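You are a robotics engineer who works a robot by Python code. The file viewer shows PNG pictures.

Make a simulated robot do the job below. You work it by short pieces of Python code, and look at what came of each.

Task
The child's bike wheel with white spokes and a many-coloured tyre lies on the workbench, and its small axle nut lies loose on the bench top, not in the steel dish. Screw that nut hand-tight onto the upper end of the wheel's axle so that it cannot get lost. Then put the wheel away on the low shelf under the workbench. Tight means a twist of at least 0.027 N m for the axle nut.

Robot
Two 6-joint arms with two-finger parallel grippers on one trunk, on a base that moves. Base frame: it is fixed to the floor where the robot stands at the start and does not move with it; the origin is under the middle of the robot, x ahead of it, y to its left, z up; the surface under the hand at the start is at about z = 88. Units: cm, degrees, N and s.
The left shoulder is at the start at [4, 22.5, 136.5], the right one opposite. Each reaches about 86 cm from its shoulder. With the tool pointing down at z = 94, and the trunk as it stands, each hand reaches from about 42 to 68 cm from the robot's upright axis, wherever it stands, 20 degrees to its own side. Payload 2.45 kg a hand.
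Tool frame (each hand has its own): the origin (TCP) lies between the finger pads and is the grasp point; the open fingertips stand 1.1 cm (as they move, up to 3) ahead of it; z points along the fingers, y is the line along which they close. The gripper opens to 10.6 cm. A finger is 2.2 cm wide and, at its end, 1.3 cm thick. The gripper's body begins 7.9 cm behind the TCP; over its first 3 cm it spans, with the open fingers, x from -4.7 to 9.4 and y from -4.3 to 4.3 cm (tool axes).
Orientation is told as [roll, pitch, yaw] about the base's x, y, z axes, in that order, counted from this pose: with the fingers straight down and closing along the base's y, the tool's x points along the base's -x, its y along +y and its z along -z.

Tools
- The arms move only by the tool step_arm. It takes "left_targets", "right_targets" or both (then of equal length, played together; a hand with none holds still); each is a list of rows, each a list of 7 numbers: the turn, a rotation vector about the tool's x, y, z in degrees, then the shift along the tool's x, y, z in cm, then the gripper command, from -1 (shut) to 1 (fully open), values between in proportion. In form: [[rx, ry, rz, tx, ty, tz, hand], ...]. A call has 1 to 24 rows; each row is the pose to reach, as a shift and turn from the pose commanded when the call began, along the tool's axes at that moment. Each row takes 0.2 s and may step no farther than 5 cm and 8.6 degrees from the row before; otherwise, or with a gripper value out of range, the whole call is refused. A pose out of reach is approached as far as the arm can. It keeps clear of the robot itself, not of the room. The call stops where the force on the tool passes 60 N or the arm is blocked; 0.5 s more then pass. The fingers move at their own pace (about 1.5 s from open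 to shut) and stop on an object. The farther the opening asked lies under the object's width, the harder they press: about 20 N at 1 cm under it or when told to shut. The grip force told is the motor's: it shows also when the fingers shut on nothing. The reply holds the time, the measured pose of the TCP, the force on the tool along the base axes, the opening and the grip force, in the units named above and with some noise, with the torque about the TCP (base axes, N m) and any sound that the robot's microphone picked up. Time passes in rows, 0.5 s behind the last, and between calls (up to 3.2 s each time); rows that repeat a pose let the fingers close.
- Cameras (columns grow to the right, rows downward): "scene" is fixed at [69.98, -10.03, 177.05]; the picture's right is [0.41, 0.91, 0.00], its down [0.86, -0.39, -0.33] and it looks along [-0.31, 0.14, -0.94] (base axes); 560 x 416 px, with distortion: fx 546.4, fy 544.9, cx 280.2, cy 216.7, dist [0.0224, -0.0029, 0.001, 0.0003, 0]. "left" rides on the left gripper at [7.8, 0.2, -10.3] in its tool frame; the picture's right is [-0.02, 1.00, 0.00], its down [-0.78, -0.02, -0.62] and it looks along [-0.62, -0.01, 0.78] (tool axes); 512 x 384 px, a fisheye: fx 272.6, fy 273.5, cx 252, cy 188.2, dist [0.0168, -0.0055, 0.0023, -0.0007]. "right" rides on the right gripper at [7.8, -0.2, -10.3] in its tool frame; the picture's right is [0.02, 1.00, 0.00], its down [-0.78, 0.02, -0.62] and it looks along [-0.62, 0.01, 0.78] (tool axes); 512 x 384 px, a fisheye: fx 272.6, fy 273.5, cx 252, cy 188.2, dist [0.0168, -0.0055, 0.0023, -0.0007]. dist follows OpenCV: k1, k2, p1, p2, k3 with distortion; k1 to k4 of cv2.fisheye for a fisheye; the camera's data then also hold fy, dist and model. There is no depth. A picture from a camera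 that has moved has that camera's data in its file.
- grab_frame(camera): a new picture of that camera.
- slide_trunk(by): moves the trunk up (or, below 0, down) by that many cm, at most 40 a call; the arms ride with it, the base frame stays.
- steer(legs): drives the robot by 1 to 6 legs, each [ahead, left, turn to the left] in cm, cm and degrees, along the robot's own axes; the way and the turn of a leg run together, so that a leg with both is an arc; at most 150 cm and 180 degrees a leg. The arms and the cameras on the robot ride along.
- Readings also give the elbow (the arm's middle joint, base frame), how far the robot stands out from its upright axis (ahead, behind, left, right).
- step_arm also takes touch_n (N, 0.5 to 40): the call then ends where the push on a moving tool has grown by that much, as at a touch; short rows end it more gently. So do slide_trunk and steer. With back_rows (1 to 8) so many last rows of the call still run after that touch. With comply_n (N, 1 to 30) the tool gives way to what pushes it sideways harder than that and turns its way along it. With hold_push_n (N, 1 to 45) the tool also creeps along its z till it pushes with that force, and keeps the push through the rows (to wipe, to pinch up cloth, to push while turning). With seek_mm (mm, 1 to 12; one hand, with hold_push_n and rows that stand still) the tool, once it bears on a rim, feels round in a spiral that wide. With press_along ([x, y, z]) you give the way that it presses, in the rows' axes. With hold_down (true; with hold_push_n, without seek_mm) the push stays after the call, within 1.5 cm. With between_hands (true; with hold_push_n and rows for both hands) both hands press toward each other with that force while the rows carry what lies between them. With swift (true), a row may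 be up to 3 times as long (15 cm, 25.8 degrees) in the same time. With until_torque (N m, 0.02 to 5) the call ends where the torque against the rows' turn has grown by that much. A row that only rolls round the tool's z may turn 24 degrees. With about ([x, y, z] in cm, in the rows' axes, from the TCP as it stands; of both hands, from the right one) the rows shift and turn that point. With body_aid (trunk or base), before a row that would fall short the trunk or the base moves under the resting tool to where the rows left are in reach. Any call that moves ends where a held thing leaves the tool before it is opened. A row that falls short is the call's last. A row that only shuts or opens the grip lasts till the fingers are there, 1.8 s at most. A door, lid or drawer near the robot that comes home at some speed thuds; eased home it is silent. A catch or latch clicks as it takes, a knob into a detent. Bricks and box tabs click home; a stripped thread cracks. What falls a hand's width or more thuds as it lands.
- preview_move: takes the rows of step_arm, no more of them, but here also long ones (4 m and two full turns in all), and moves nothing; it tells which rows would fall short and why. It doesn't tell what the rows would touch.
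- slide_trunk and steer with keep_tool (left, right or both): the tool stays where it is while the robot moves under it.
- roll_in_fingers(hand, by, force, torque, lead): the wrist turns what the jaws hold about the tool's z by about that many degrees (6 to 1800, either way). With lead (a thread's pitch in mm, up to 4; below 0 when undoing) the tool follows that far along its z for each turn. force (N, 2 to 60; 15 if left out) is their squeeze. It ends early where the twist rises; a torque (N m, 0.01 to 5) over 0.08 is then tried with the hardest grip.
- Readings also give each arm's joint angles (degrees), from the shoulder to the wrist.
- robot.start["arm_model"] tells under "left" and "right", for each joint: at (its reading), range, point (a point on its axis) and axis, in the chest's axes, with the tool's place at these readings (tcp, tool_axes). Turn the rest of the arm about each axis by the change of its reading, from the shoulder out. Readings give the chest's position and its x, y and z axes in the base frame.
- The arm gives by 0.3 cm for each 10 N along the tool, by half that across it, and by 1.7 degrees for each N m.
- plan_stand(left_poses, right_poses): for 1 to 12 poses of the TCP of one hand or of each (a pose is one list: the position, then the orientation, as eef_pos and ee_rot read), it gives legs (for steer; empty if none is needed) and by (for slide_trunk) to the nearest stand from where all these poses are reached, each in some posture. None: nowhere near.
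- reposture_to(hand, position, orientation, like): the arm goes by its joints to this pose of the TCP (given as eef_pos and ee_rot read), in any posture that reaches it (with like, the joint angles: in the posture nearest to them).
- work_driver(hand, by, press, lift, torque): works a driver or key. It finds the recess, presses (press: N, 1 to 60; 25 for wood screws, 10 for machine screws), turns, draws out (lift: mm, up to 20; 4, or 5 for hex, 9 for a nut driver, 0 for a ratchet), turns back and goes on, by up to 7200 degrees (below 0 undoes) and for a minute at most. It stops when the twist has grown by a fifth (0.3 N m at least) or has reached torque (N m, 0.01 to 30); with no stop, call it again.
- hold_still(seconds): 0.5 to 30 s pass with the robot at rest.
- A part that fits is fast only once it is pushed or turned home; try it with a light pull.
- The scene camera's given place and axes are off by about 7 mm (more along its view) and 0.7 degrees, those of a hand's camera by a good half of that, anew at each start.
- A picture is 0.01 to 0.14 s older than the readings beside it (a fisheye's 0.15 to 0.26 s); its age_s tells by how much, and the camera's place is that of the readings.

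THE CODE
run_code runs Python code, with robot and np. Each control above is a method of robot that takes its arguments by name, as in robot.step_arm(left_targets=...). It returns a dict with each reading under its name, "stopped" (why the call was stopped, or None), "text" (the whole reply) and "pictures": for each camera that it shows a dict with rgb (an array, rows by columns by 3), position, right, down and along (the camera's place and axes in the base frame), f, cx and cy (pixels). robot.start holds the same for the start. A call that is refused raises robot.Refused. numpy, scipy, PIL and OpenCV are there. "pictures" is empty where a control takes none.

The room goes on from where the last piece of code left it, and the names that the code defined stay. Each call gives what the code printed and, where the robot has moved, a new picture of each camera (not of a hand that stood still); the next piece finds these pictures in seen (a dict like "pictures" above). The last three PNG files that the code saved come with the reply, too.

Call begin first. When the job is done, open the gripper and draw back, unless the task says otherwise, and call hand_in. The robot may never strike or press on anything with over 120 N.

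Request:
begin()

```text
The code runs in /workdir/runs/start0.
time: 0.0
left_eef_pos: [45.97, 23.02, 119.49]
left_ee_rot: [-0.1, -0.1, 0.0]
left_wrist_force: [-0.6, -0.5, 1.0]
left_ft_torque: [0.01, 0.02, 0.0]
left_width: 10.63
left_finger_force: 0.0
left_joint angles: [149.6, 1.4, 0.0, 108.4, -1.8, -41.2, 0.7]
left_elbow: [22.98, 23.27, 163.12]
right_eef_pos: [51.16, -11.49, 111.7]
right_ee_rot: [-0.1, 0.0, 0.0]
right_wrist_force: [-0.8, -0.2, 0.4]
right_ft_torque: [0.02, 0.01, 0.0]
right_width: 10.6
right_finger_force: 0.0
right_joint angles: [133.3, -18.7, 0.0, 92.7, 19.7, -40.7, -1.3]
right_elbow: [28.45, -12.2, 155.45]
trunk travel left (down, up): [-47.6, 2.9]
robot x, y, heading: [-0.25, 0.09, -0.0]
stands out: [55.8, 33.8, 38.9, 39.0]
chest position: [-0.06, 0.02, 136.51]
chest axes: [[1.0, 0.0, 0.0004], [0.0, 1.0, 0.0], [-0.0004, 0.0, 1.0]]
at 0 s; pictures: scene, right, left
```

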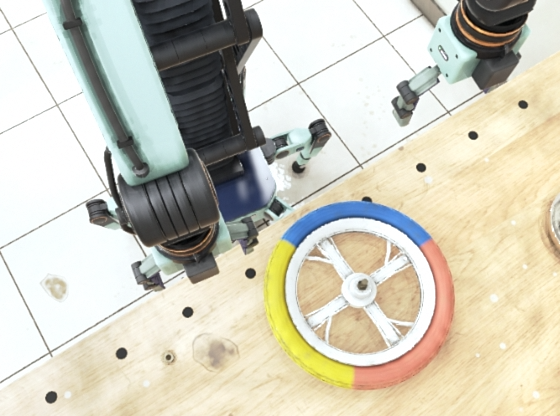

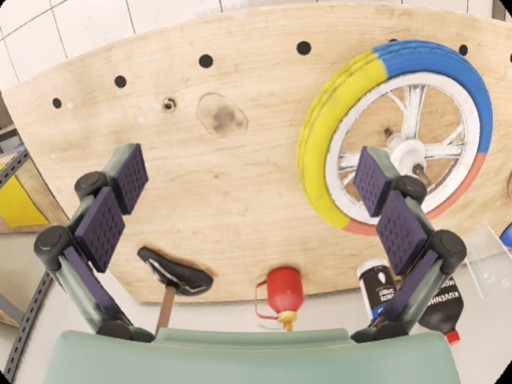

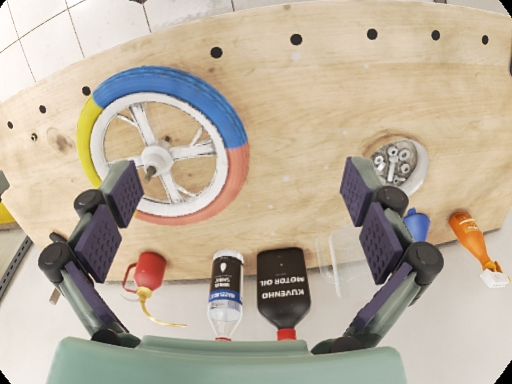

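```python
import numpy as np, cv2
from PIL import Image
from scipy.spatial.transform import Rotation as Rot
print(robot.start.keys())
for k,v in robot.start['pictures'].items():
    print(k,{a:(b if a!='rgb' else b.shape) for a,b in v.items()})
print(robot.start['arm_model'])
print(robot.start['text'])
def up(img,name,s=2,box=None):
    if isinstance(img,dict): img=img['rgb']
    if box is not None:
        x0,y0,x1,y1=box; img=img[y0:y1,x0:x1]
    Image.fromarray(cv2.resize(np.ascontiguousarray(img),None,fx=s,fy=s,interpolation=cv2.INTER_CUBIC)).save(name)
P0=robot.start['pictures']
up(P0['scene'],'a.png',2.5)
up(P0['right'],'b.png',2.5)
up(P0['left'],'c.png',2.5)
```

```text
dict_keys(['stopped', 'text', 'time', 'left_eef_pos', 'left_ee_rot', 'left_wrist_force', 'left_ft_torque', 'left_width', 'left_finger_force', 'left_joint angles', 'left_elbow', 'right_eef_pos', 'right_ee_rot', 'right_wrist_force', 'right_ft_torque', 'right_width', 'right_finger_force', 'right_joint angles', 'right_elbow', 'trunk travel left (down, up)', 'robot x, y, heading', 'stands out', 'chest position', 'chest axes', 'pictures', 'arm_model'])
scene {'position': array([ 69.98, -10.03, 177.05]), 'right': array([0.4088, 0.9126, 0.    ]), 'down': array([ 0.86  , -0.3852, -0.3346]), 'along': array([-0.3054,  0.1368, -0.9423]), 'f': 546.4, 'cx': 280.2, 'cy': 216.7, 'fy': 544.9, 'dist': array([ 0.0224, -0.0029,  0.001 ,  0.0003,  0.    ]), 'model': 'radial', 'age_s': 0.047, 'rgb': (416, 560, 3)}
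right {'position': array([ 43.43, -11.71, 122.09]), 'right': array([-2.200e-02,  9.998e-01,  2.000e-04]), 'down': array([0.7835, 0.017 , 0.6211]), 'along': array([ 0.6209,  0.0139, -0.7837]), 'f': 272.6, 'cx': 252.0, 'cy': 188.2, 'fy': 273.5, 'dist': array([ 0.0168, -0.0055,  0.0023, -0.0007]), 'model': 'fisheye', 'age_s': 0.207, 'rgb': (384, 512, 3)}
left {'position': array([ 38.18,  23.37, 129.99]), 'right': array([2.170e-02, 9.998e-01, 7.000e-04]), 'down': array([ 0.7824, -0.0175,  0.6225]), 'along': array([ 0.6223, -0.013 , -0.7827]), 'f': 272.6, 'cx': 252.0, 'cy': 188.2, 'fy': 273.5, 'dist': array([ 0.0168, -0.0055,  0.0023, -0.0007]), 'model': 'fisheye', 'age_s': 0.183, 'rgb': (384, 512, 3)}
{'left': {'at': [149.59, 1.36, 0.0, 108.41, -1.78, -41.2, 0.65], 'range': [[-66.0, 170.0], [-23.0, 147.0], [0.0, 0.0], [2.0, 144.0], [-164.0, 164.0], [-115.0, 115.0], [-172.0, 172.0]], 'point': [[4.05, 15.5, 0.0], [4.05, 22.5, 0.0], [8.99, 22.73, 8.41], [23.1, 23.27, 26.51], [31.99, 23.26, 20.89], [46.08, 23.1, 4.78], [46.08, 23.1, -0.72]], 'axis': [[0.0, -1.0, 0.0], [-0.8623, 0.0, 0.5065], [0.0, 0.0, 0.0], [-0.012, 0.9997, -0.0204], [-0.6583, 0.0075, 0.7527], [-0.0114, -0.9999, 0.0], [0.0004, 0.0, 1.0]], 'slides': [False, False, False, False, False, False, False], 'tcp': [46.08, 23.1, -16.92], 'tool_axes': [[-1.0, 0.0, 0.0004], [0.0, 1.0, 0.0], [-0.0004, 0.0, -1.0]]}, 'right': {'at': [133.28, -18.69, 0.0, 92.67, 19.66, -40.75, -1.31], 'range': [[-66.0, 170.0], [-23.0, 147.0], [0.0, 0.0], [2.0, 144.0], [-164.0, 164.0], [-115.0, 115.0], [-172.0, 172.0]], 'point': [[4.05, -15.5, 0.0], [4.05, -22.5, 0.0], [10.78, -19.38, 6.33], [28.54, -12.09, 18.92], [37.27, -11.28, 13.12], [51.24, -11.6, -3.1], [51.24, -11.6, -8.6]], 'axis': [[0.0, -1.0, 0.0], [0.6852, 0.0, -0.7283], [0.0, 0.0,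 0.0], [-0.2334, 0.9473, -0.2195], [0.6523, -0.0149, -0.7578], [-0.0228, -0.9997, 0.0], [-0.0003, 0.0, -1.0]], 'slides': [False, False, False, False, False, False, False], 'tcp': [51.23, -11.6, -24.8], 'tool_axes': [[-1.0, 0.0, 0.0003], [0.0, 1.0, 0.0], [-0.0003, 0.0, -1.0]]}}
time: 0.0
left_eef_pos: [45.97, 23.02, 119.49]
left_ee_rot: [-0.1, -0.1, 0.0]
left_wrist_force: [-0.6, -0.5, 1.0]
left_ft_torque: [0.01, 0.02, 0.0]
left_width: 10.63
left_finger_force: 0.0
left_joint angles: [149.6, 1.4, 0.0, 108.4, -1.8, -41.2, 0.7]
left_elbow: [22.98, 23.27, 163.12]
right_eef_pos: [51.16, -11.49, 111.7]
right_ee_rot: [-0.1, 0.0, 0.0]
right_wrist_force: [-0.8, -0.2, 0.4]
right_ft_torque: [0.02, 0.01, 0.0]
right_width: 10.6
right_finger_force: 0.0
right_joint angles: [133.3, -18.7, 0.0, 92.7, 19.7, -40.7, -1.3]
right_elbow: [28.45, -12.2, 155.45]
trunk travel left (down, up): [-47.6, 2.9]
robot x, y, heading: [-0.25, 0.09, -0.0]
stands out: [55.8, 33.8, 38.9, 39.0]
chest position: [-0.06, 0.02, 136.51]
chest axes: [[1.0, 0.0, 0.0004], [0.0, 1.0, 0.0], [-0.0004, 0.0, 1.0]]
at 0 s; pictures: a.png, b.png, c.png
```

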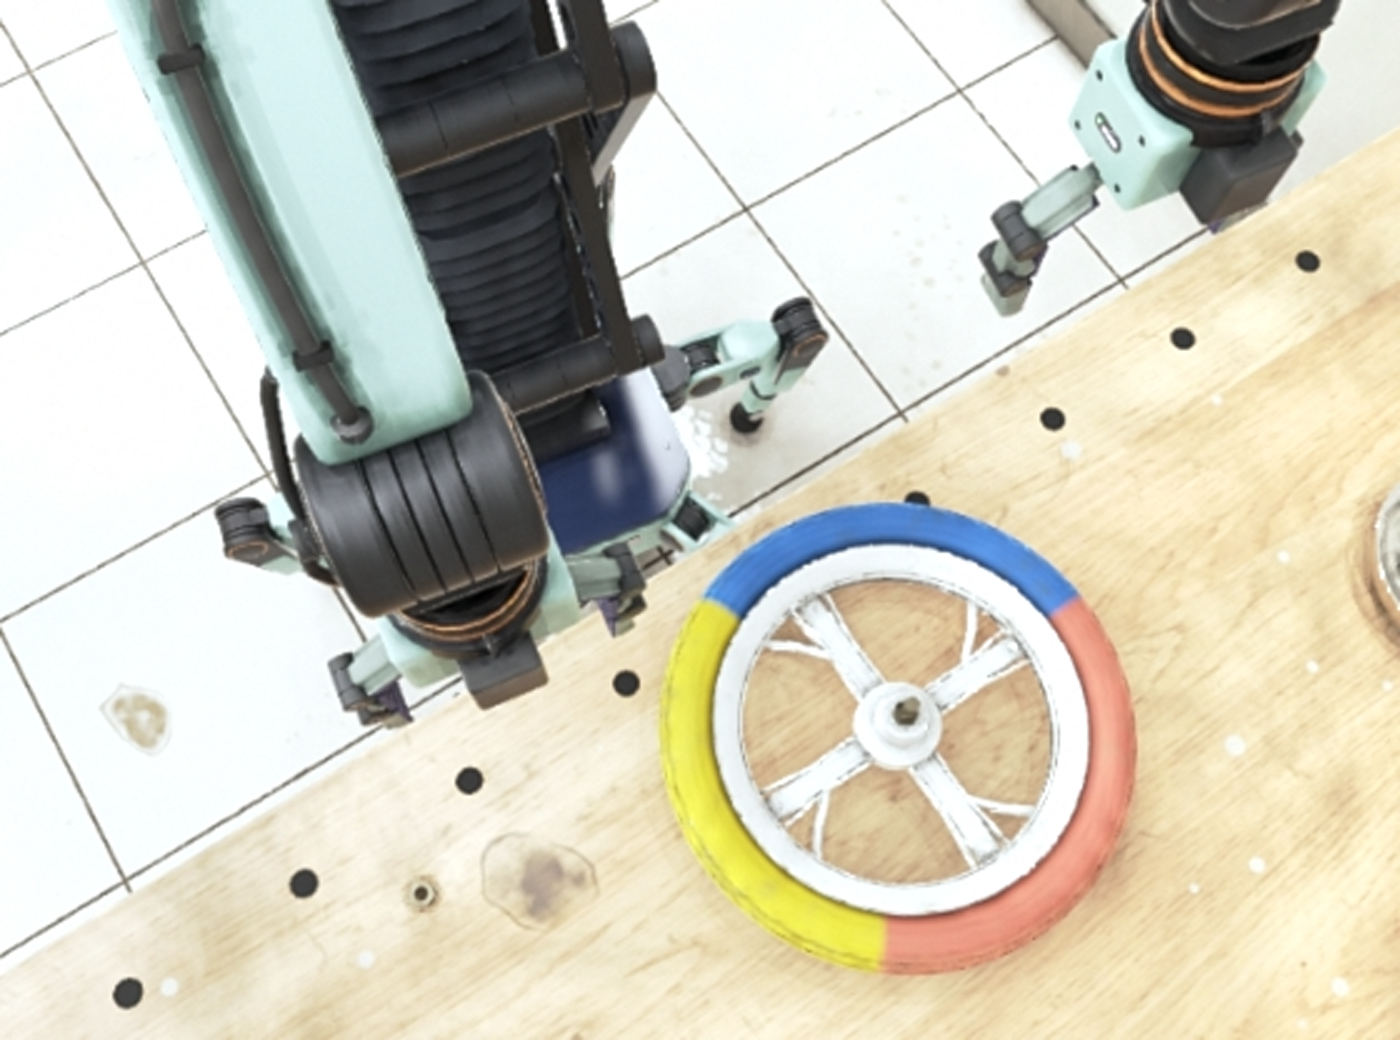

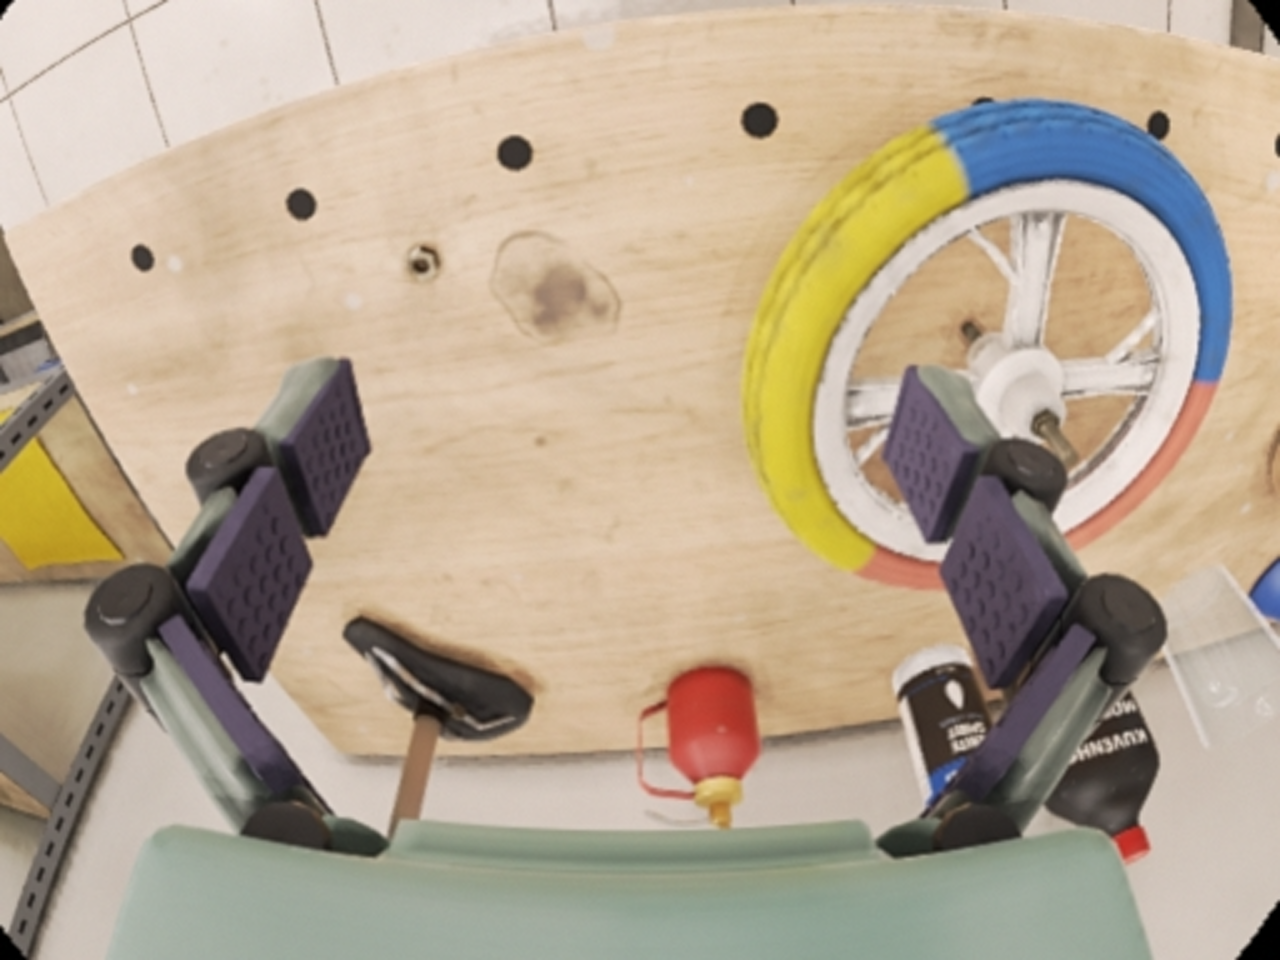

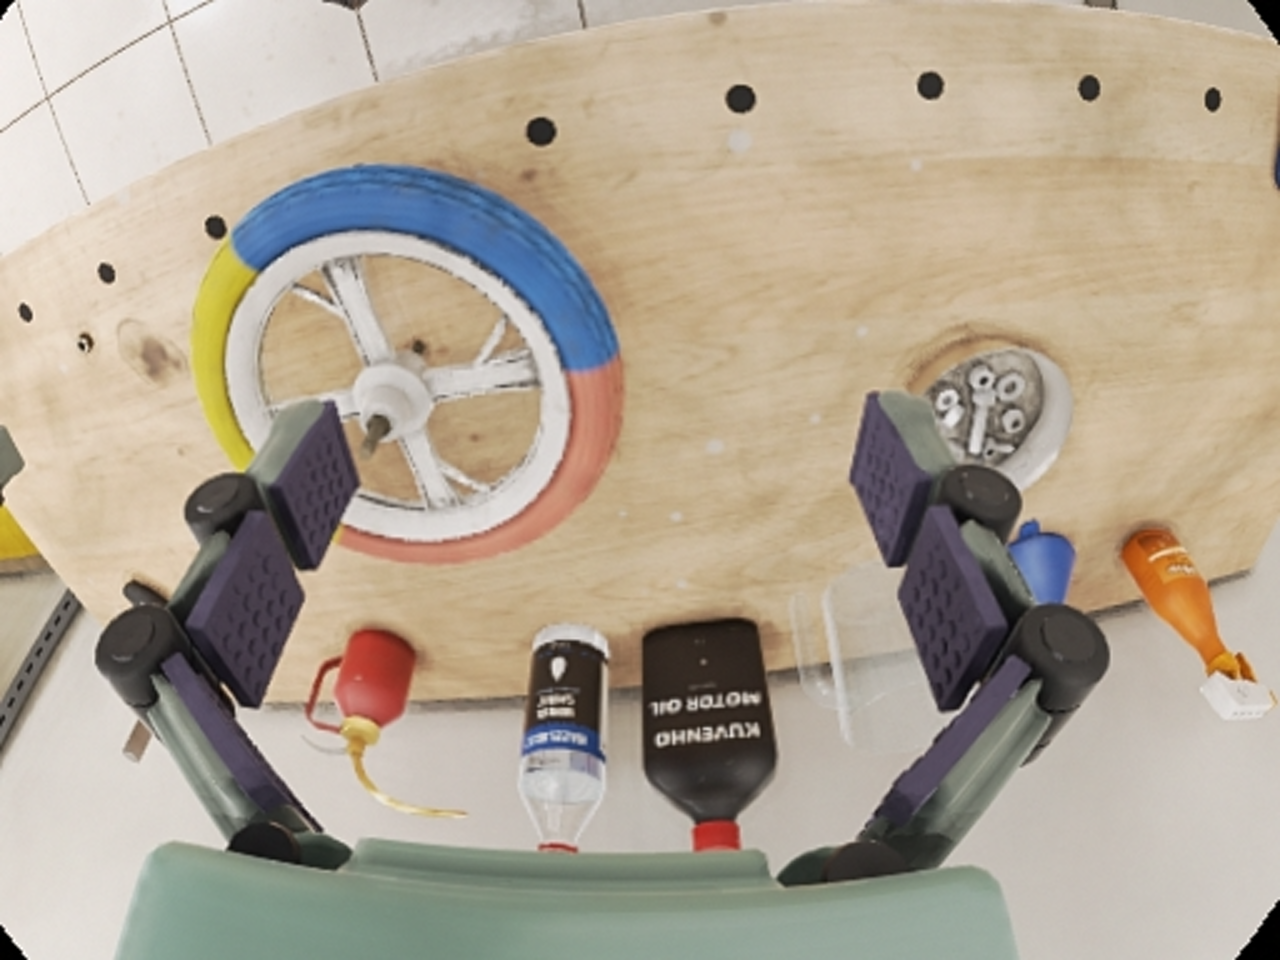

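```python
def K(p): return np.array([[p['f'],0,p['cx']],[0,p.get('fy',p['f']),p['cy']],[0,0,1.]])
def Rc(p): return np.array([p['right'],p['down'],p['along']],float).T
def ray(p,u,v):
    pt=np.array([[[u,v]]],float)
    if p['model']=='fisheye':
        x=(u-p['cx'])/p['f']; y=(v-p['cy'])/p['fy']; td=np.hypot(x,y); k=p['dist']; t=td
        for _ in range(20):
            t=t-(t*(1+k[0]*t**2+k[1]*t**4+k[2]*t**6+k[3]*t**8)-td)/(1+3*k[0]*t**2+5*k[1]*t**4+7*k[2]*t**6+9*k[3]*t**8)
        d=np.array([x/td*np.sin(t),y/td*np.sin(t),np.cos(t)]) if td>1e-9 else np.array([0,0,1.])
    else:
        n=cv2.undistortPoints(pt,K(p),np.array(p['dist']))[0,0]; d=np.array([n[0],n[1],1.])
    d=Rc(p)@d
    return np.array(p['position'],float),d/np.linalg.norm(d)
def proj(p,X):
    X=np.atleast_2d(np.array(X,float)); c=(X-p['position'])@Rc(p)
    if p['model']=='fisheye':
        r=np.hypot(c[:,0],c[:,1]); t=np.arctan2(r,c[:,2]); k=p['dist']
        td=t*(1+k[0]*t**2+k[1]*t**4+k[2]*t**6+k[3]*t**8); r=np.maximum(r,1e-9)
        return np.stack([p['cx']+p['f']*td*c[:,0]/r,p['cy']+p['fy']*td*c[:,1]/r],1)
    return cv2.projectPoints(c,np.zeros(3),np.zeros(3),K(p),np.array(p['dist']))[0][:,0]
def onz(p,u,v,z):
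    o,d=ray(p,u,v); return o+d*(z-o[2])/d[2]
def tri(obs):
    A=np.zeros((3,3));b=np.zeros(3);rs=[]
    for p,u,v in obs:
        o,d=ray(p,u,v);M=np.eye(3)-np.outer(d,d);A+=M;b+=M@o;rs.append((o,M))
    X=np.linalg.solve(A,b)
    return X,[round(float(np.linalg.norm(M@(X-o))),2) for o,M in rs]
np.set_printoptions(precision=2,suppress=True)
S,Rr,L=P0['scene'],P0['right'],P0['left']
def o(p,u,v): return (p,(u+.5)/2.5-.5,(v+.5)/2.5-.5)
print('nut',tri([o(S,422,893),o(Rr,423,262),o(L,85,343)]))
print('axle top',tri([o(S,908,708),o(Rr,1070,462),o(L,370,452)]))
print('axle at hub',tri([o(S,903,715),o(Rr,1042,420),o(L,380,420)]))
print('axle bottom',tri([o(Rr,968,326),o(L,419,345)]))
print('hole',tri([o(S,469,780),o(Rr,514,152),o(L,106,272)]))
print('hole',tri([o(S,626,683),o(Rr,759,119),o(L,215,227)]))
print('hole',tri([o(S,1052,418),o(Rr,1158,124),o(L,541,131)]))
print('hole',tri([o(S,303,884),o(Rr,301,203),o(L,25,312)]))
print('y/b inner',tri([o(S,740,617),o(Rr,970,198),o(L,255,270)]))
print('b/r inner',tri([o(S,1049,616),o(Rr,1198,382),o(L,567,372)]))
print('y/r inner',tri([o(S,886,914),o(Rr,878,546),o(L,345,525)]))
for u,v in [(0,960),(700,550),(1400,135)]:
    print('edge',onz(*o(S,u,v),88))
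for u,v in [(5,230),(550,32),(1270,55),(350,755),(750,742)]:
    print('edge',onz(*o(Rr,u,v),88))
for u,v in [(1,255),(600,27),(1270,38),(1250,570),(270,703)]:
    print('edge',onz(*o(L,u,v),88))
up(Rr,'a.png',10,(140,80,200,130))
up(Rr,'b.png',7,(360,110,460,200))
up(L,'c.png',7,(110,115,210,200))
```

```text
nut (array([ 55.9 , -22.4 ,  89.13]), [0.41, 0.13, 0.31])
axle top (array([ 59.26,   8.14, 101.03]), [0.52, 0.29, 0.37])
axle at hub (array([59.05,  8.1 , 98.19]), [0.29, 0.26, 0.26])
axle bottom (array([58.95,  8.23, 88.93]), [0.31, 0.31])
hole (array([ 50.36, -17.3 ,  88.78]), [0.33, 0.11, 0.28])
hole (array([48.54, -5.58, 88.88]), [0.27, 0.19, 0.34])
hole (array([44.61, 20.94, 91.89]), [6.34, 4.38, 2.56])
hole (array([ 52.24, -29.1 ,  88.68]), [0.4, 0.16, 0.26])
y/b inner (array([49.44,  1.95, 96.83]), [0.17, 0.18, 0.27])
b/r inner (array([56.91, 19.29, 96.96]), [0.3, 0.41, 0.35])
y/r inner (array([68.76,  2.34, 96.64]), [0.3, 0.24, 0.3])
edge [ 48.45 -48.    88.  ]
edge [41.59  2.59 88.  ]
edge [32.62 65.49 88.  ]
edge [ 50.78 -53.52  88.  ]
edge [ 44.5  -15.44  88.  ]
edge [37.38 27.08 88.  ]
edge [112.23 -42.18  88.  ]
edge [105.27   1.82  88.  ]
edge [ 47.05 -30.17  88.  ]
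edge [39.23 21.62 88.  ]
edge [31.58 71.12 88.  ]
edge [ 89.88 103.59  88.  ]
edge [109.08 -25.31  88.  ]
at 0 s; pictures: a.png, b.png, c.png
```

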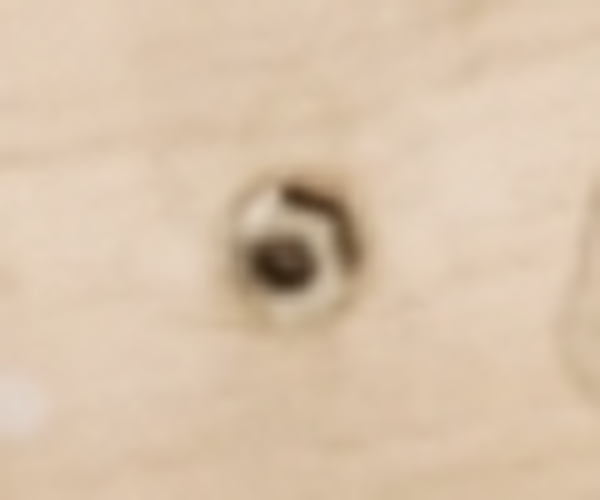

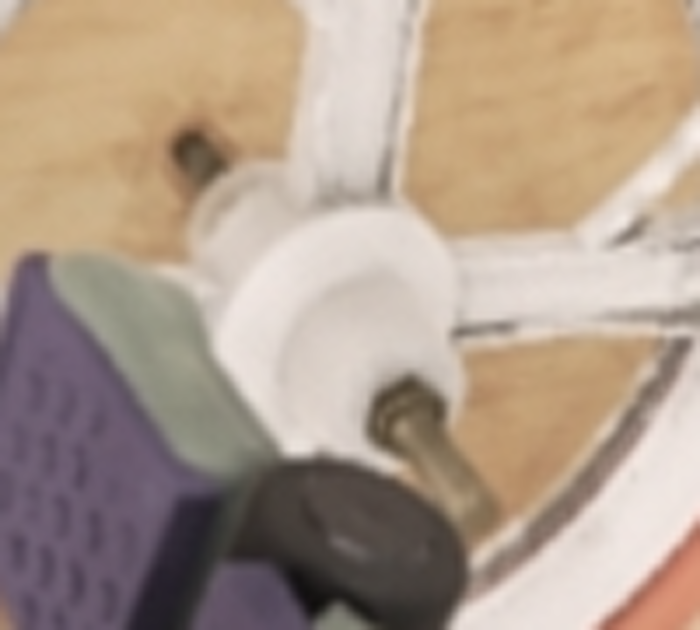

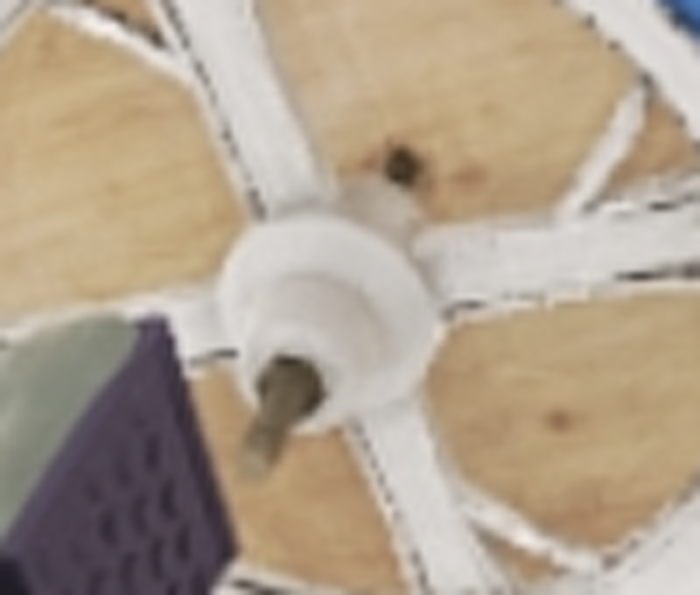

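```python
R0=np.diag([-1.,1,-1])
def RPY(r): return Rot.from_euler('xyz',r,degrees=True).as_matrix()@R0
def toRPY(R): return Rot.from_matrix(R@R0.T).as_euler('xyz',degrees=True)
last=dict(robot.start)
grip={'left':1.0,'right':1.0}
def upd(r):
    global last
    for k,v in r.items():
        if k!='pictures': last[k]=v
    return r
def pose(h): return np.array(last[h+'_eef_pos'],float),RPY(last[h+'_ee_rot'])
def show(r=None,hs=('left','right')):
    r=r or last
    print('t',r.get('time'),'stopped:',r.get('stopped'))
    for h in hs:
        if h+'_eef_pos' in r:
            print(' ',h,r[h+'_eef_pos'],r[h+'_ee_rot'],'F',r[h+'_wrist_force'],'T',r[h+'_ft_torque'],'w',r[h+'_width'],'gf',r[h+'_finger_force'],'q',r[h+'_joint angles'])
def rows_to(h,p=None,R=None,g=None,step=3.0,astep=6.0,nmin=1,start=None):
    p0,Rs=start or pose(h)
    p=p0 if p is None else np.array(p,float)
    R=Rs if R is None else (RPY(R) if np.ndim(R)==1 else R)
    g=grip[h] if g is None else g
    t=Rs.T@(p-p0); rv=Rot.from_matrix(Rs.T@R).as_rotvec(degrees=True)
    n=int(max(nmin,np.ceil(np.linalg.norm(t)/step),np.ceil(np.linalg.norm(rv)/astep)))
    return [list(map(float,np.r_[rv*i/n,t*i/n,g])) for i in range(1,n+1)]
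def prev(h,p=None,R=None):
    rows=rows_to(h,p,R,step=8,astep=15)
    r=robot.preview_move(**{h+'_targets':rows[:24]}); print(r['text']); return r
def move(h,p=None,R=None,g=None,step=3.0,astep=6.0,nmin=1,quiet=False,**kw):
    p0,Rs=pose(h)
    p=p0 if p is None else np.array(p,float)
    R=Rs if R is None else (RPY(R) if np.ndim(R)==1 else R)
    if g is not None: grip[h]=g
    for it in range(6):
        rows=rows_to(h,p,R,None,step,astep,nmin)
        r=upd(robot.step_arm(**{h+'_targets':rows[:24]},**kw))
        if r['stopped'] or len(rows)<=24: break
    if not quiet: show(r,(h,))
    return r
def rel(h,d=(0,0,0),rv=(0,0,0),g=None,n=1,hold=0,quiet=False,**kw):
    # shift d and rotation vector rv in BASE axes, relative to the commanded pose
    _,Rs=pose(h)
    if g is not None: grip[h]=g
    t=Rs.T@np.array(d,float); w=Rs.T@np.array(rv,float)
    n=int(max(n,np.ceil(np.linalg.norm(t)/4),np.ceil(np.linalg.norm(w)/8)))
    rows=[list(map(float,np.r_[w*i/n,t*i/n,grip[h]])) for i in range(1,n+1)]
    rows+= [rows[-1]]*hold
    r=upd(robot.step_arm(**{h+'_targets':rows},**kw))
    if not quiet: show(r,(h,))
    return r
def pic(c):
    r=robot.grab_frame(camera=c); upd(r); return r['pictures'][c]
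def gw(w): return float(np.clip(w/10.6*2-1,-1,1))
r=robot.grab_frame(camera='right'); print(r.keys()); print(r['text'])
for i in range(4):
    r=upd(robot.hold_still(seconds=0.5)); show(r)
print(r['text'])
prev('right',[54,-20,100],[0,-40,60])
```

```text
dict_keys(['stopped', 'text', 'taken', 'pictures'])
taken
t 0.5 stopped: None
  left [46.08, 23.22, 119.51] [-0.1, -0.1, 0.0] F [0.2, -1.1, -0.3] T [-0.02, 0.01, 0.0] w 10.63 gf 0.0 q [149.6, 1.4, 0.0, 108.4, -1.8, -41.2, 0.7]
  right [51.18, -11.57, 111.79] [-0.1, 0.0, 0.0] F [0.7, 0.0, -0.5] T [0.0, -0.01, 0.01] w 10.6 gf 0.0 q [133.3, -18.7, 0.0, 92.7, 19.6, -40.7, -1.3]
t 1.0 stopped: None
  left [46.07, 23.21, 119.51] [-0.1, -0.1, 0.0] F [0.9, 0.3, -0.1] T [0.0, 0.05, 0.01] w 10.63 gf 0.1 q [149.6, 1.3, 0.0, 108.4, -1.8, -41.2, 0.7]
  right [51.17, -11.59, 111.8] [-0.1, 0.0, 0.0] F [-0.3, 0.5, 1.2] T [-0.02, 0.02, 0.0] w 10.6 gf 0.0 q [133.3, -18.7, 0.0, 92.7, 19.7, -40.7, -1.3]
t 1.5 stopped: None
  left [46.03, 23.2, 119.53] [-0.1, -0.1, 0.0] F [-0.2, -1.0, -0.9] T [0.01, 0.03, 0.02] w 10.63 gf 0.1 q [149.6, 1.3, 0.0, 108.4, -1.8, -41.2, 0.7]
  right [51.13, -11.75, 111.67] [-0.1, 0.0, 0.0] F [-0.4, -0.8, -0.4] T [-0.01, -0.01, 0.01] w 10.6 gf 0.1 q [133.3, -18.7, 0.0, 92.7, 19.7, -40.7, -1.3]
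t 2.0 stopped: None
  left [46.04, 23.21, 119.52] [-0.1, -0.1, 0.0] F [-0.4, -0.6, -0.5] T [0.01, -0.01, 0.01] w 10.63 gf 0.1 q [149.6, 1.3, 0.0, 108.4, -1.8, -41.2, 0.7]
  right [51.14, -11.75, 111.66] [-0.1, 0.0, 0.0] F [-1.2, -0.5, -0.4] T [0.04, 0.01, 0.01] w 10.6 gf 0.1 q [133.3, -18.7, 0.0, 92.7, 19.7, -40.7, -1.3]
time: 2.0
left_eef_pos: [46.04, 23.21, 119.52]
left_ee_rot: [-0.1, -0.1, 0.0]
left_wrist_force: [-0.4, -0.6, -0.5]
left_mean force: [-0.31, 0.03, -0.27]
left_ft_torque: [0.01, -0.01, 0.01]
left_width: 10.63
left_finger_force: 0.1
left_joint angles: [149.6, 1.3, 0.0, 108.4, -1.8, -41.2, 0.7]
left_elbow: [22.98, 23.27, 163.12]
right_eef_pos: [51.14, -11.75, 111.66]
right_ee_rot: [-0.1, 0.0, 0.0]
right_wrist_force: [-1.2, -0.5, -0.4]
right_mean force: [0.07, 0.17, 0.09]
right_ft_torque: [0.04, 0.01, 0.01]
right_width: 10.6
right_finger_force: 0.1
right_joint angles: [133.3, -18.7, 0.0, 92.7, 19.7, -40.7, -1.3]
right_elbow: [28.45, -12.2, 155.45]
trunk travel left (down, up): [-47.6, 2.9]
robot x, y, heading: [-0.25, 0.09, -0.0]
stands out: [55.9, 33.8, 38.9, 39.0]
chest position: [-0.03, -0.09, 136.55]
chest axes: [[1.0, 0.0, 0.0001], [0.0, 1.0, 0.0], [-0.0001, 0.0, 1.0]]
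every row is in reach
at 2 s; pictures: scene
```

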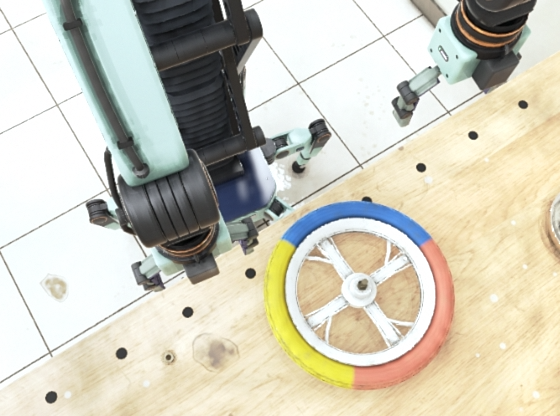

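```python
move('right',[54,-21,106],[0,-30,50])
move('right',[54,-21,98],[0,-40,60])
robot.hold_still(seconds=0.5)
V1=pic('right'); up(V1,'a.png',2.5)
print(V1['position'])
```

```text
t 4.6 stopped: None
  right [54.11, -20.89, 106.01] [0.2, -30.2, 50.2] F [-0.1, -0.1, 0.0] T [-0.01, -0.06, -0.02] w 10.6 gf 0.1 q [125.3, 13.3, 0.0, 101.3, 66.5, -20.5, -124.7]
t 5.8 stopped: None
  right [53.93, -20.81, 97.95] [-0.1, -39.7, 59.8] F [0.0, -0.3, -0.1] T [0.0, -0.03, -0.01] w 10.6 gf 0.1 q [108.9, 17.1, 0.0, 90.9, 79.9, -33.4, -151.2]
[ 47.66 -31.82 100.96]
at 6 s; pictures: scene, right, a.png
```

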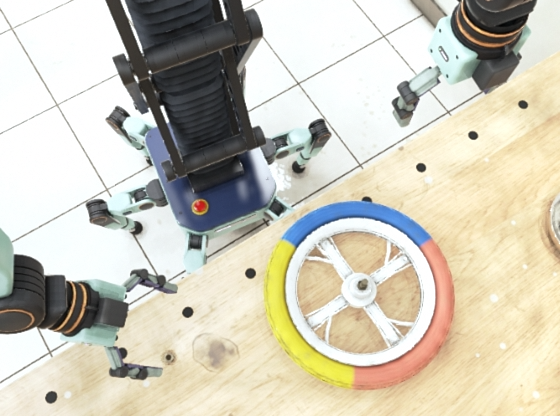

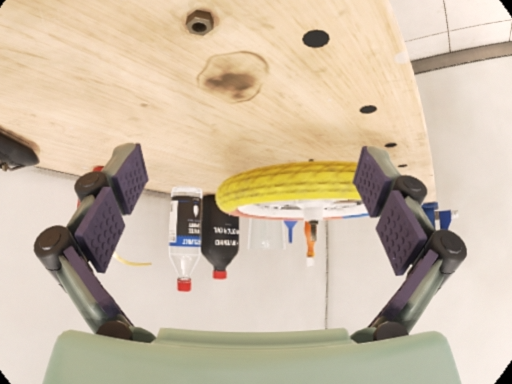

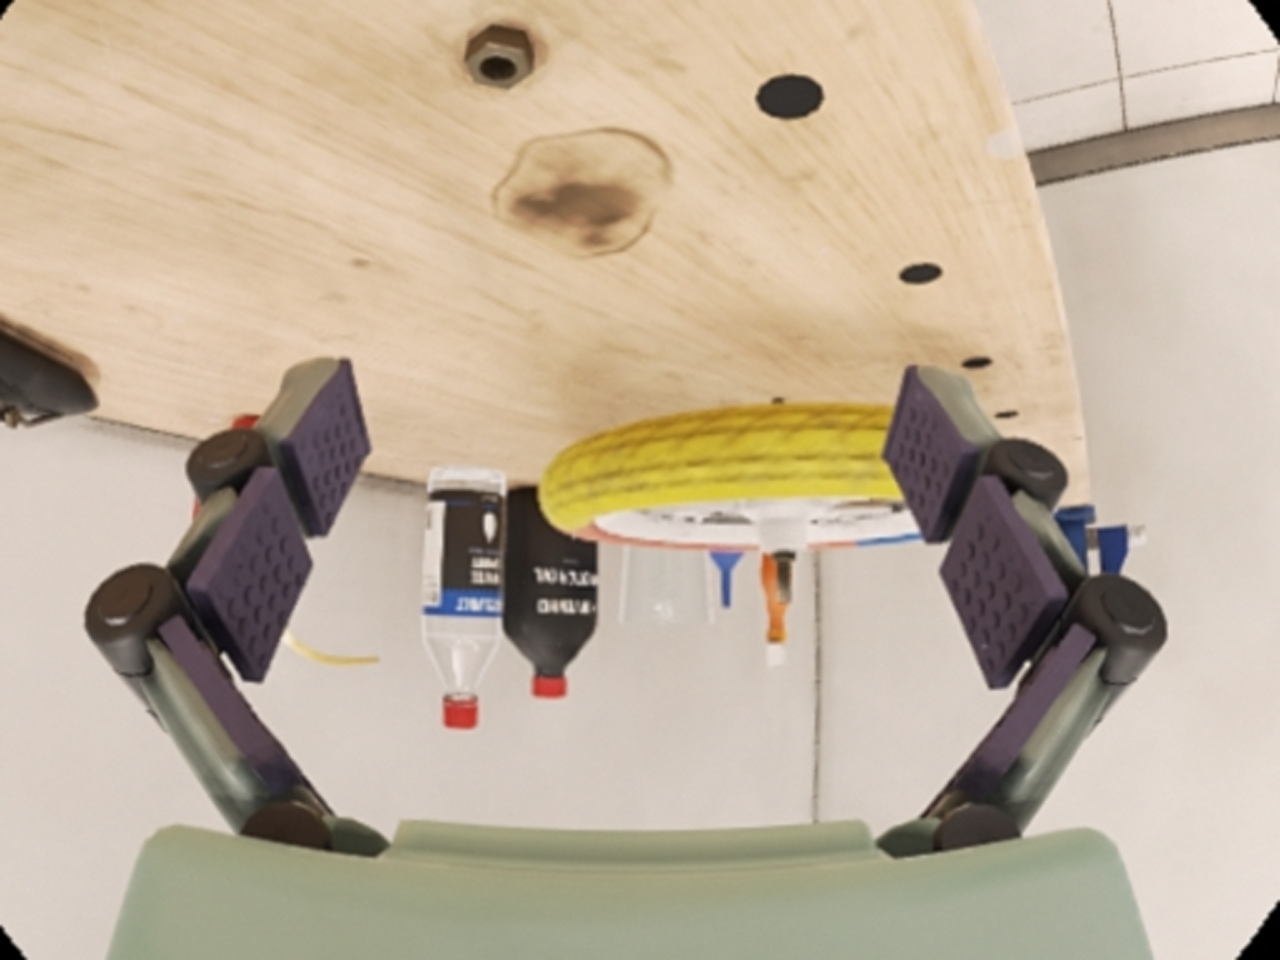

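```python
up(V1,'a.png',14,(175,0,225,45))
up(V1,'b.png',10,(270,150,360,255))
print('nut top',tri([o(S,422,893),o(Rr,420,264),o(L,85,343),o(V1,498,67)]))
print('nut top',tri([o(Rr,420,264),o(V1,498,67)]))
print('axle top',tri([o(Rr,1070,462),o(L,370,452),o(V1,785,603)]))
print('axle at hub',tri([o(Rr,1042,420),o(L,380,420),o(V1,783,555)]))
print('axle bottom',tri([o(Rr,968,326),o(L,419,345),o(V1,778,399)]))
print('hole',tri([o(Rr,514,152),o(V1,790,96)]))
print('hole',tri([o(Rr,759,119),o(V1,920,273)]))
print(onz(*o(V1,1035,185),0),onz(*o(V1,1275,140),0),onz(*o(V1,1030,155),0),onz(*o(V1,1275,105),0))
print(onz(*o(S,1030,0),0),onz(*o(S,1090,70),0))
```

```text
nut top (array([ 56.12, -22.78,  88.71]), [0.58, 0.2, 0.24, 0.45])
nut top (array([ 56.52, -22.81,  88.24]), [0.18, 0.18])
axle top (array([ 59.58,   8.52, 100.58]), [0.32, 0.33, 0.32])
axle at hub (array([59.44,  8.28, 97.63]), [0.47, 0.34, 0.36])
axle bottom (array([59.46,  8.21, 87.87]), [0.65, 0.48, 0.42])
hole (array([ 50.8 , -17.45,  87.3 ]), [0.16, 0.16])
hole (array([48.8 , -5.18, 87.2 ]), [0.18, 0.18])
[ 21.24 124.69   0.  ] [-45.86 114.63   0.  ] [ 22.55 111.31   0.  ] [-41.49 100.45   0.  ]
[-50.03 101.15   0.  ] [-34.3 103.2   0. ]
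at 6 s; pictures: a.png, b.png
```

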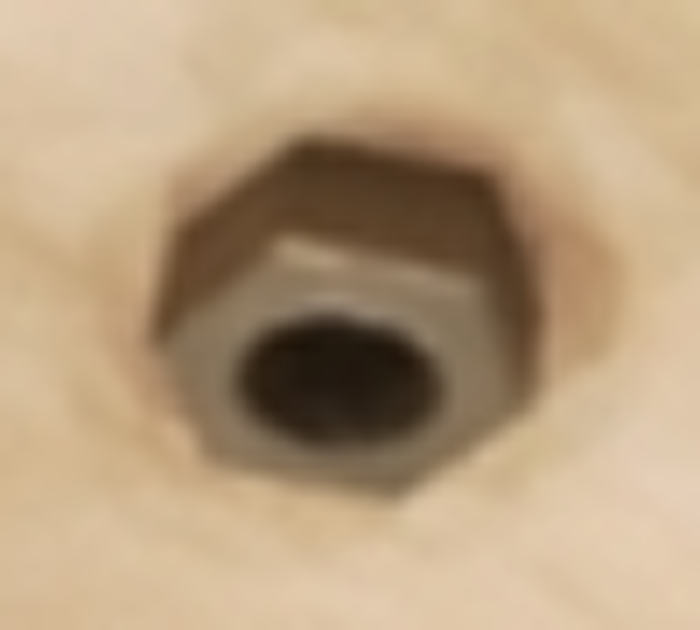

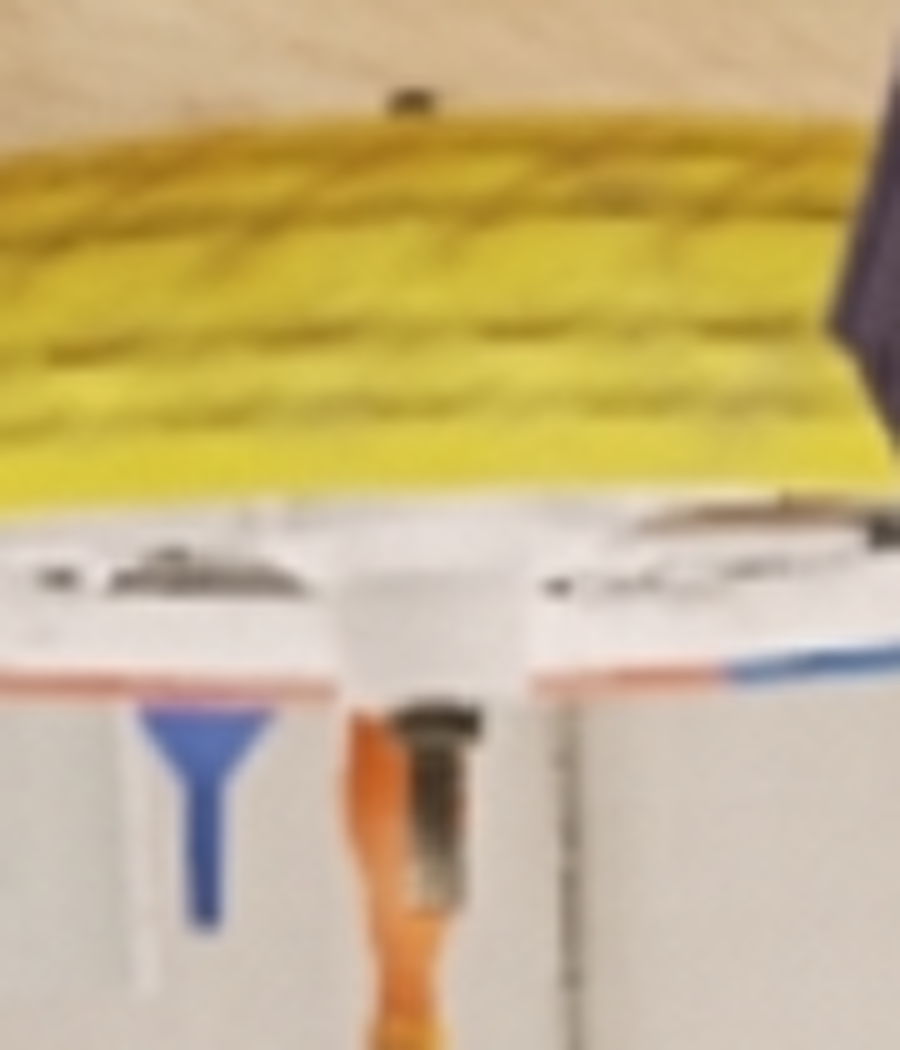

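```python
move('right',[52,-21,108],[0,-30,45])
move('right',[46,-22,112],[0,-10,0])
move('left',[46,22,112],[0,-10,0])
r=upd(robot.steer(legs=[[-32,0,0]])); print(r['text'])
```

```text
t 7.7 stopped: None
  right [52.01, -21.18, 108.3] [0.0, -30.3, 44.6] F [0.6, 0.2, -0.7] T [-0.02, 0.02, -0.01] w 10.6 gf 0.1 q [131.2, 14.9, 0.0, 109.4, 76.7, -15.8, -131.2]
t 10.0 stopped: None
  right [45.83, -22.08, 111.88] [0.0, -10.2, 0.5] F [0.7, -0.3, 0.2] T [0.0, -0.04, 0.0] w 10.6 gf 0.1 q [142.6, -1.2, 0.0, 117.7, 3.4, -14.9, -2.8]
t 11.0 stopped: None
  left [46.07, 21.94, 112.02] [0.3, -10.0, -0.2] F [0.4, -0.6, -0.4] T [0.0, 0.0, 0.02] w 10.63 gf 0.0 q [142.7, -1.8, 0.0, 117.4, 3.7, -15.3, -2.3]
time: 16.5
left_eef_pos: [13.11, 21.97, 111.95]
left_ee_rot: [0.1, -10.0, 0.1]
left_wrist_force: [0.2, -0.5, 0.2]
left_ft_torque: [-0.02, 0.01, -0.04]
left_width: 10.63
left_finger_force: 0.1
left_joint angles: [142.7, -1.8, 0.0, 117.5, 4.1, -15.3, -2.6]
left_elbow: [-6.52, 21.74, 160.39]
right_eef_pos: [13.15, -21.9, 111.93]
right_ee_rot: [0.0, -10.0, 0.6]
right_wrist_force: [-0.9, -0.4, 0.8]
right_ft_torque: [0.0, 0.02, -0.01]
right_width: 10.6
right_finger_force: 0.0
right_joint angles: [142.5, -1.1, 0.0, 117.5, 3.0, -15.2, -2.5]
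right_elbow: [-6.46, -21.7, 160.38]
trunk travel left (down, up): [-47.6, 2.9]
robot x, y, heading: [-32.39, 0.22, 0.2]
stands out: [49.0, 33.2, 39.0, 38.8]
chest position: [-32.91, 0.05, 136.51]
chest axes: [[1.0, 0.0027, 0.0007], [-0.0027, 1.0, -0.001], [-0.0007, 0.001, 1.0]]
at 16 s; pictures: scene, right, left
```

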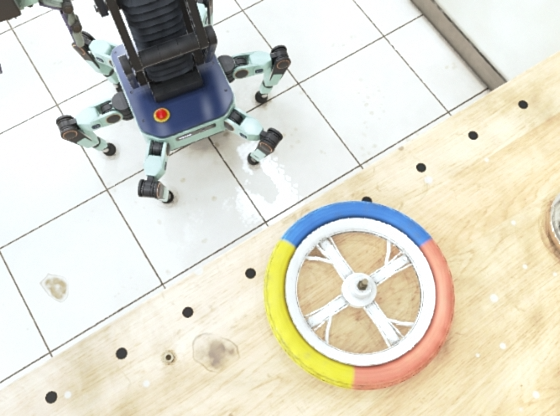

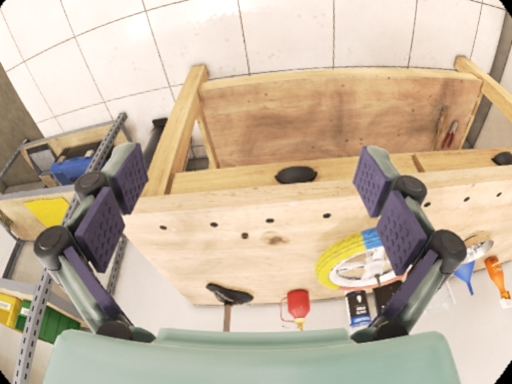

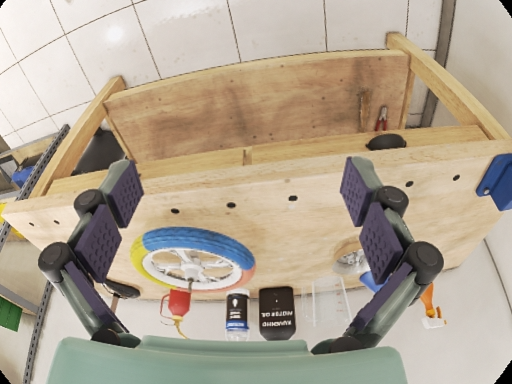

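```python
robot.hold_still(seconds=0.5)
A1=pic('right');B1=pic('left')
r=upd(robot.slide_trunk(by=-38)); show(r); print(r['chest position'],r['trunk travel left (down, up)'],r['stands out'])
robot.hold_still(seconds=0.5)
A2=pic('right');B2=pic('left')
def upr(p,name,s=2.5): up(p,name,s)
up(A2,'a.png',2.5);up(B2,'b.png',2.5);up(A1,'c.png',2.5)
```

```text
t 22.4 stopped: None
  left [13.15, 21.91, 73.96] [0.2, -10.0, 0.1] F [1.1, 0.1, 0.3] T [-0.01, 0.0, -0.02] w 10.63 gf 0.0 q [142.8, -1.8, 0.0, 117.5, 4.0, -15.4, -2.6]
  right [13.24, -22.06, 73.86] [0.1, -10.0, 0.5] F [0.6, 0.7, -0.4] T [-0.01, 0.01, -0.02] w 10.6 gf 0.1 q [142.7, -1.2, 0.0, 117.5, 3.1, -15.3, -2.6]
[-32.8, -0.07, 98.43] [-9.6, 40.9] [49.0, 33.2, 39.0, 38.8]
at 23 s; pictures: scene, right, left, a.png, b.png, c.png
```

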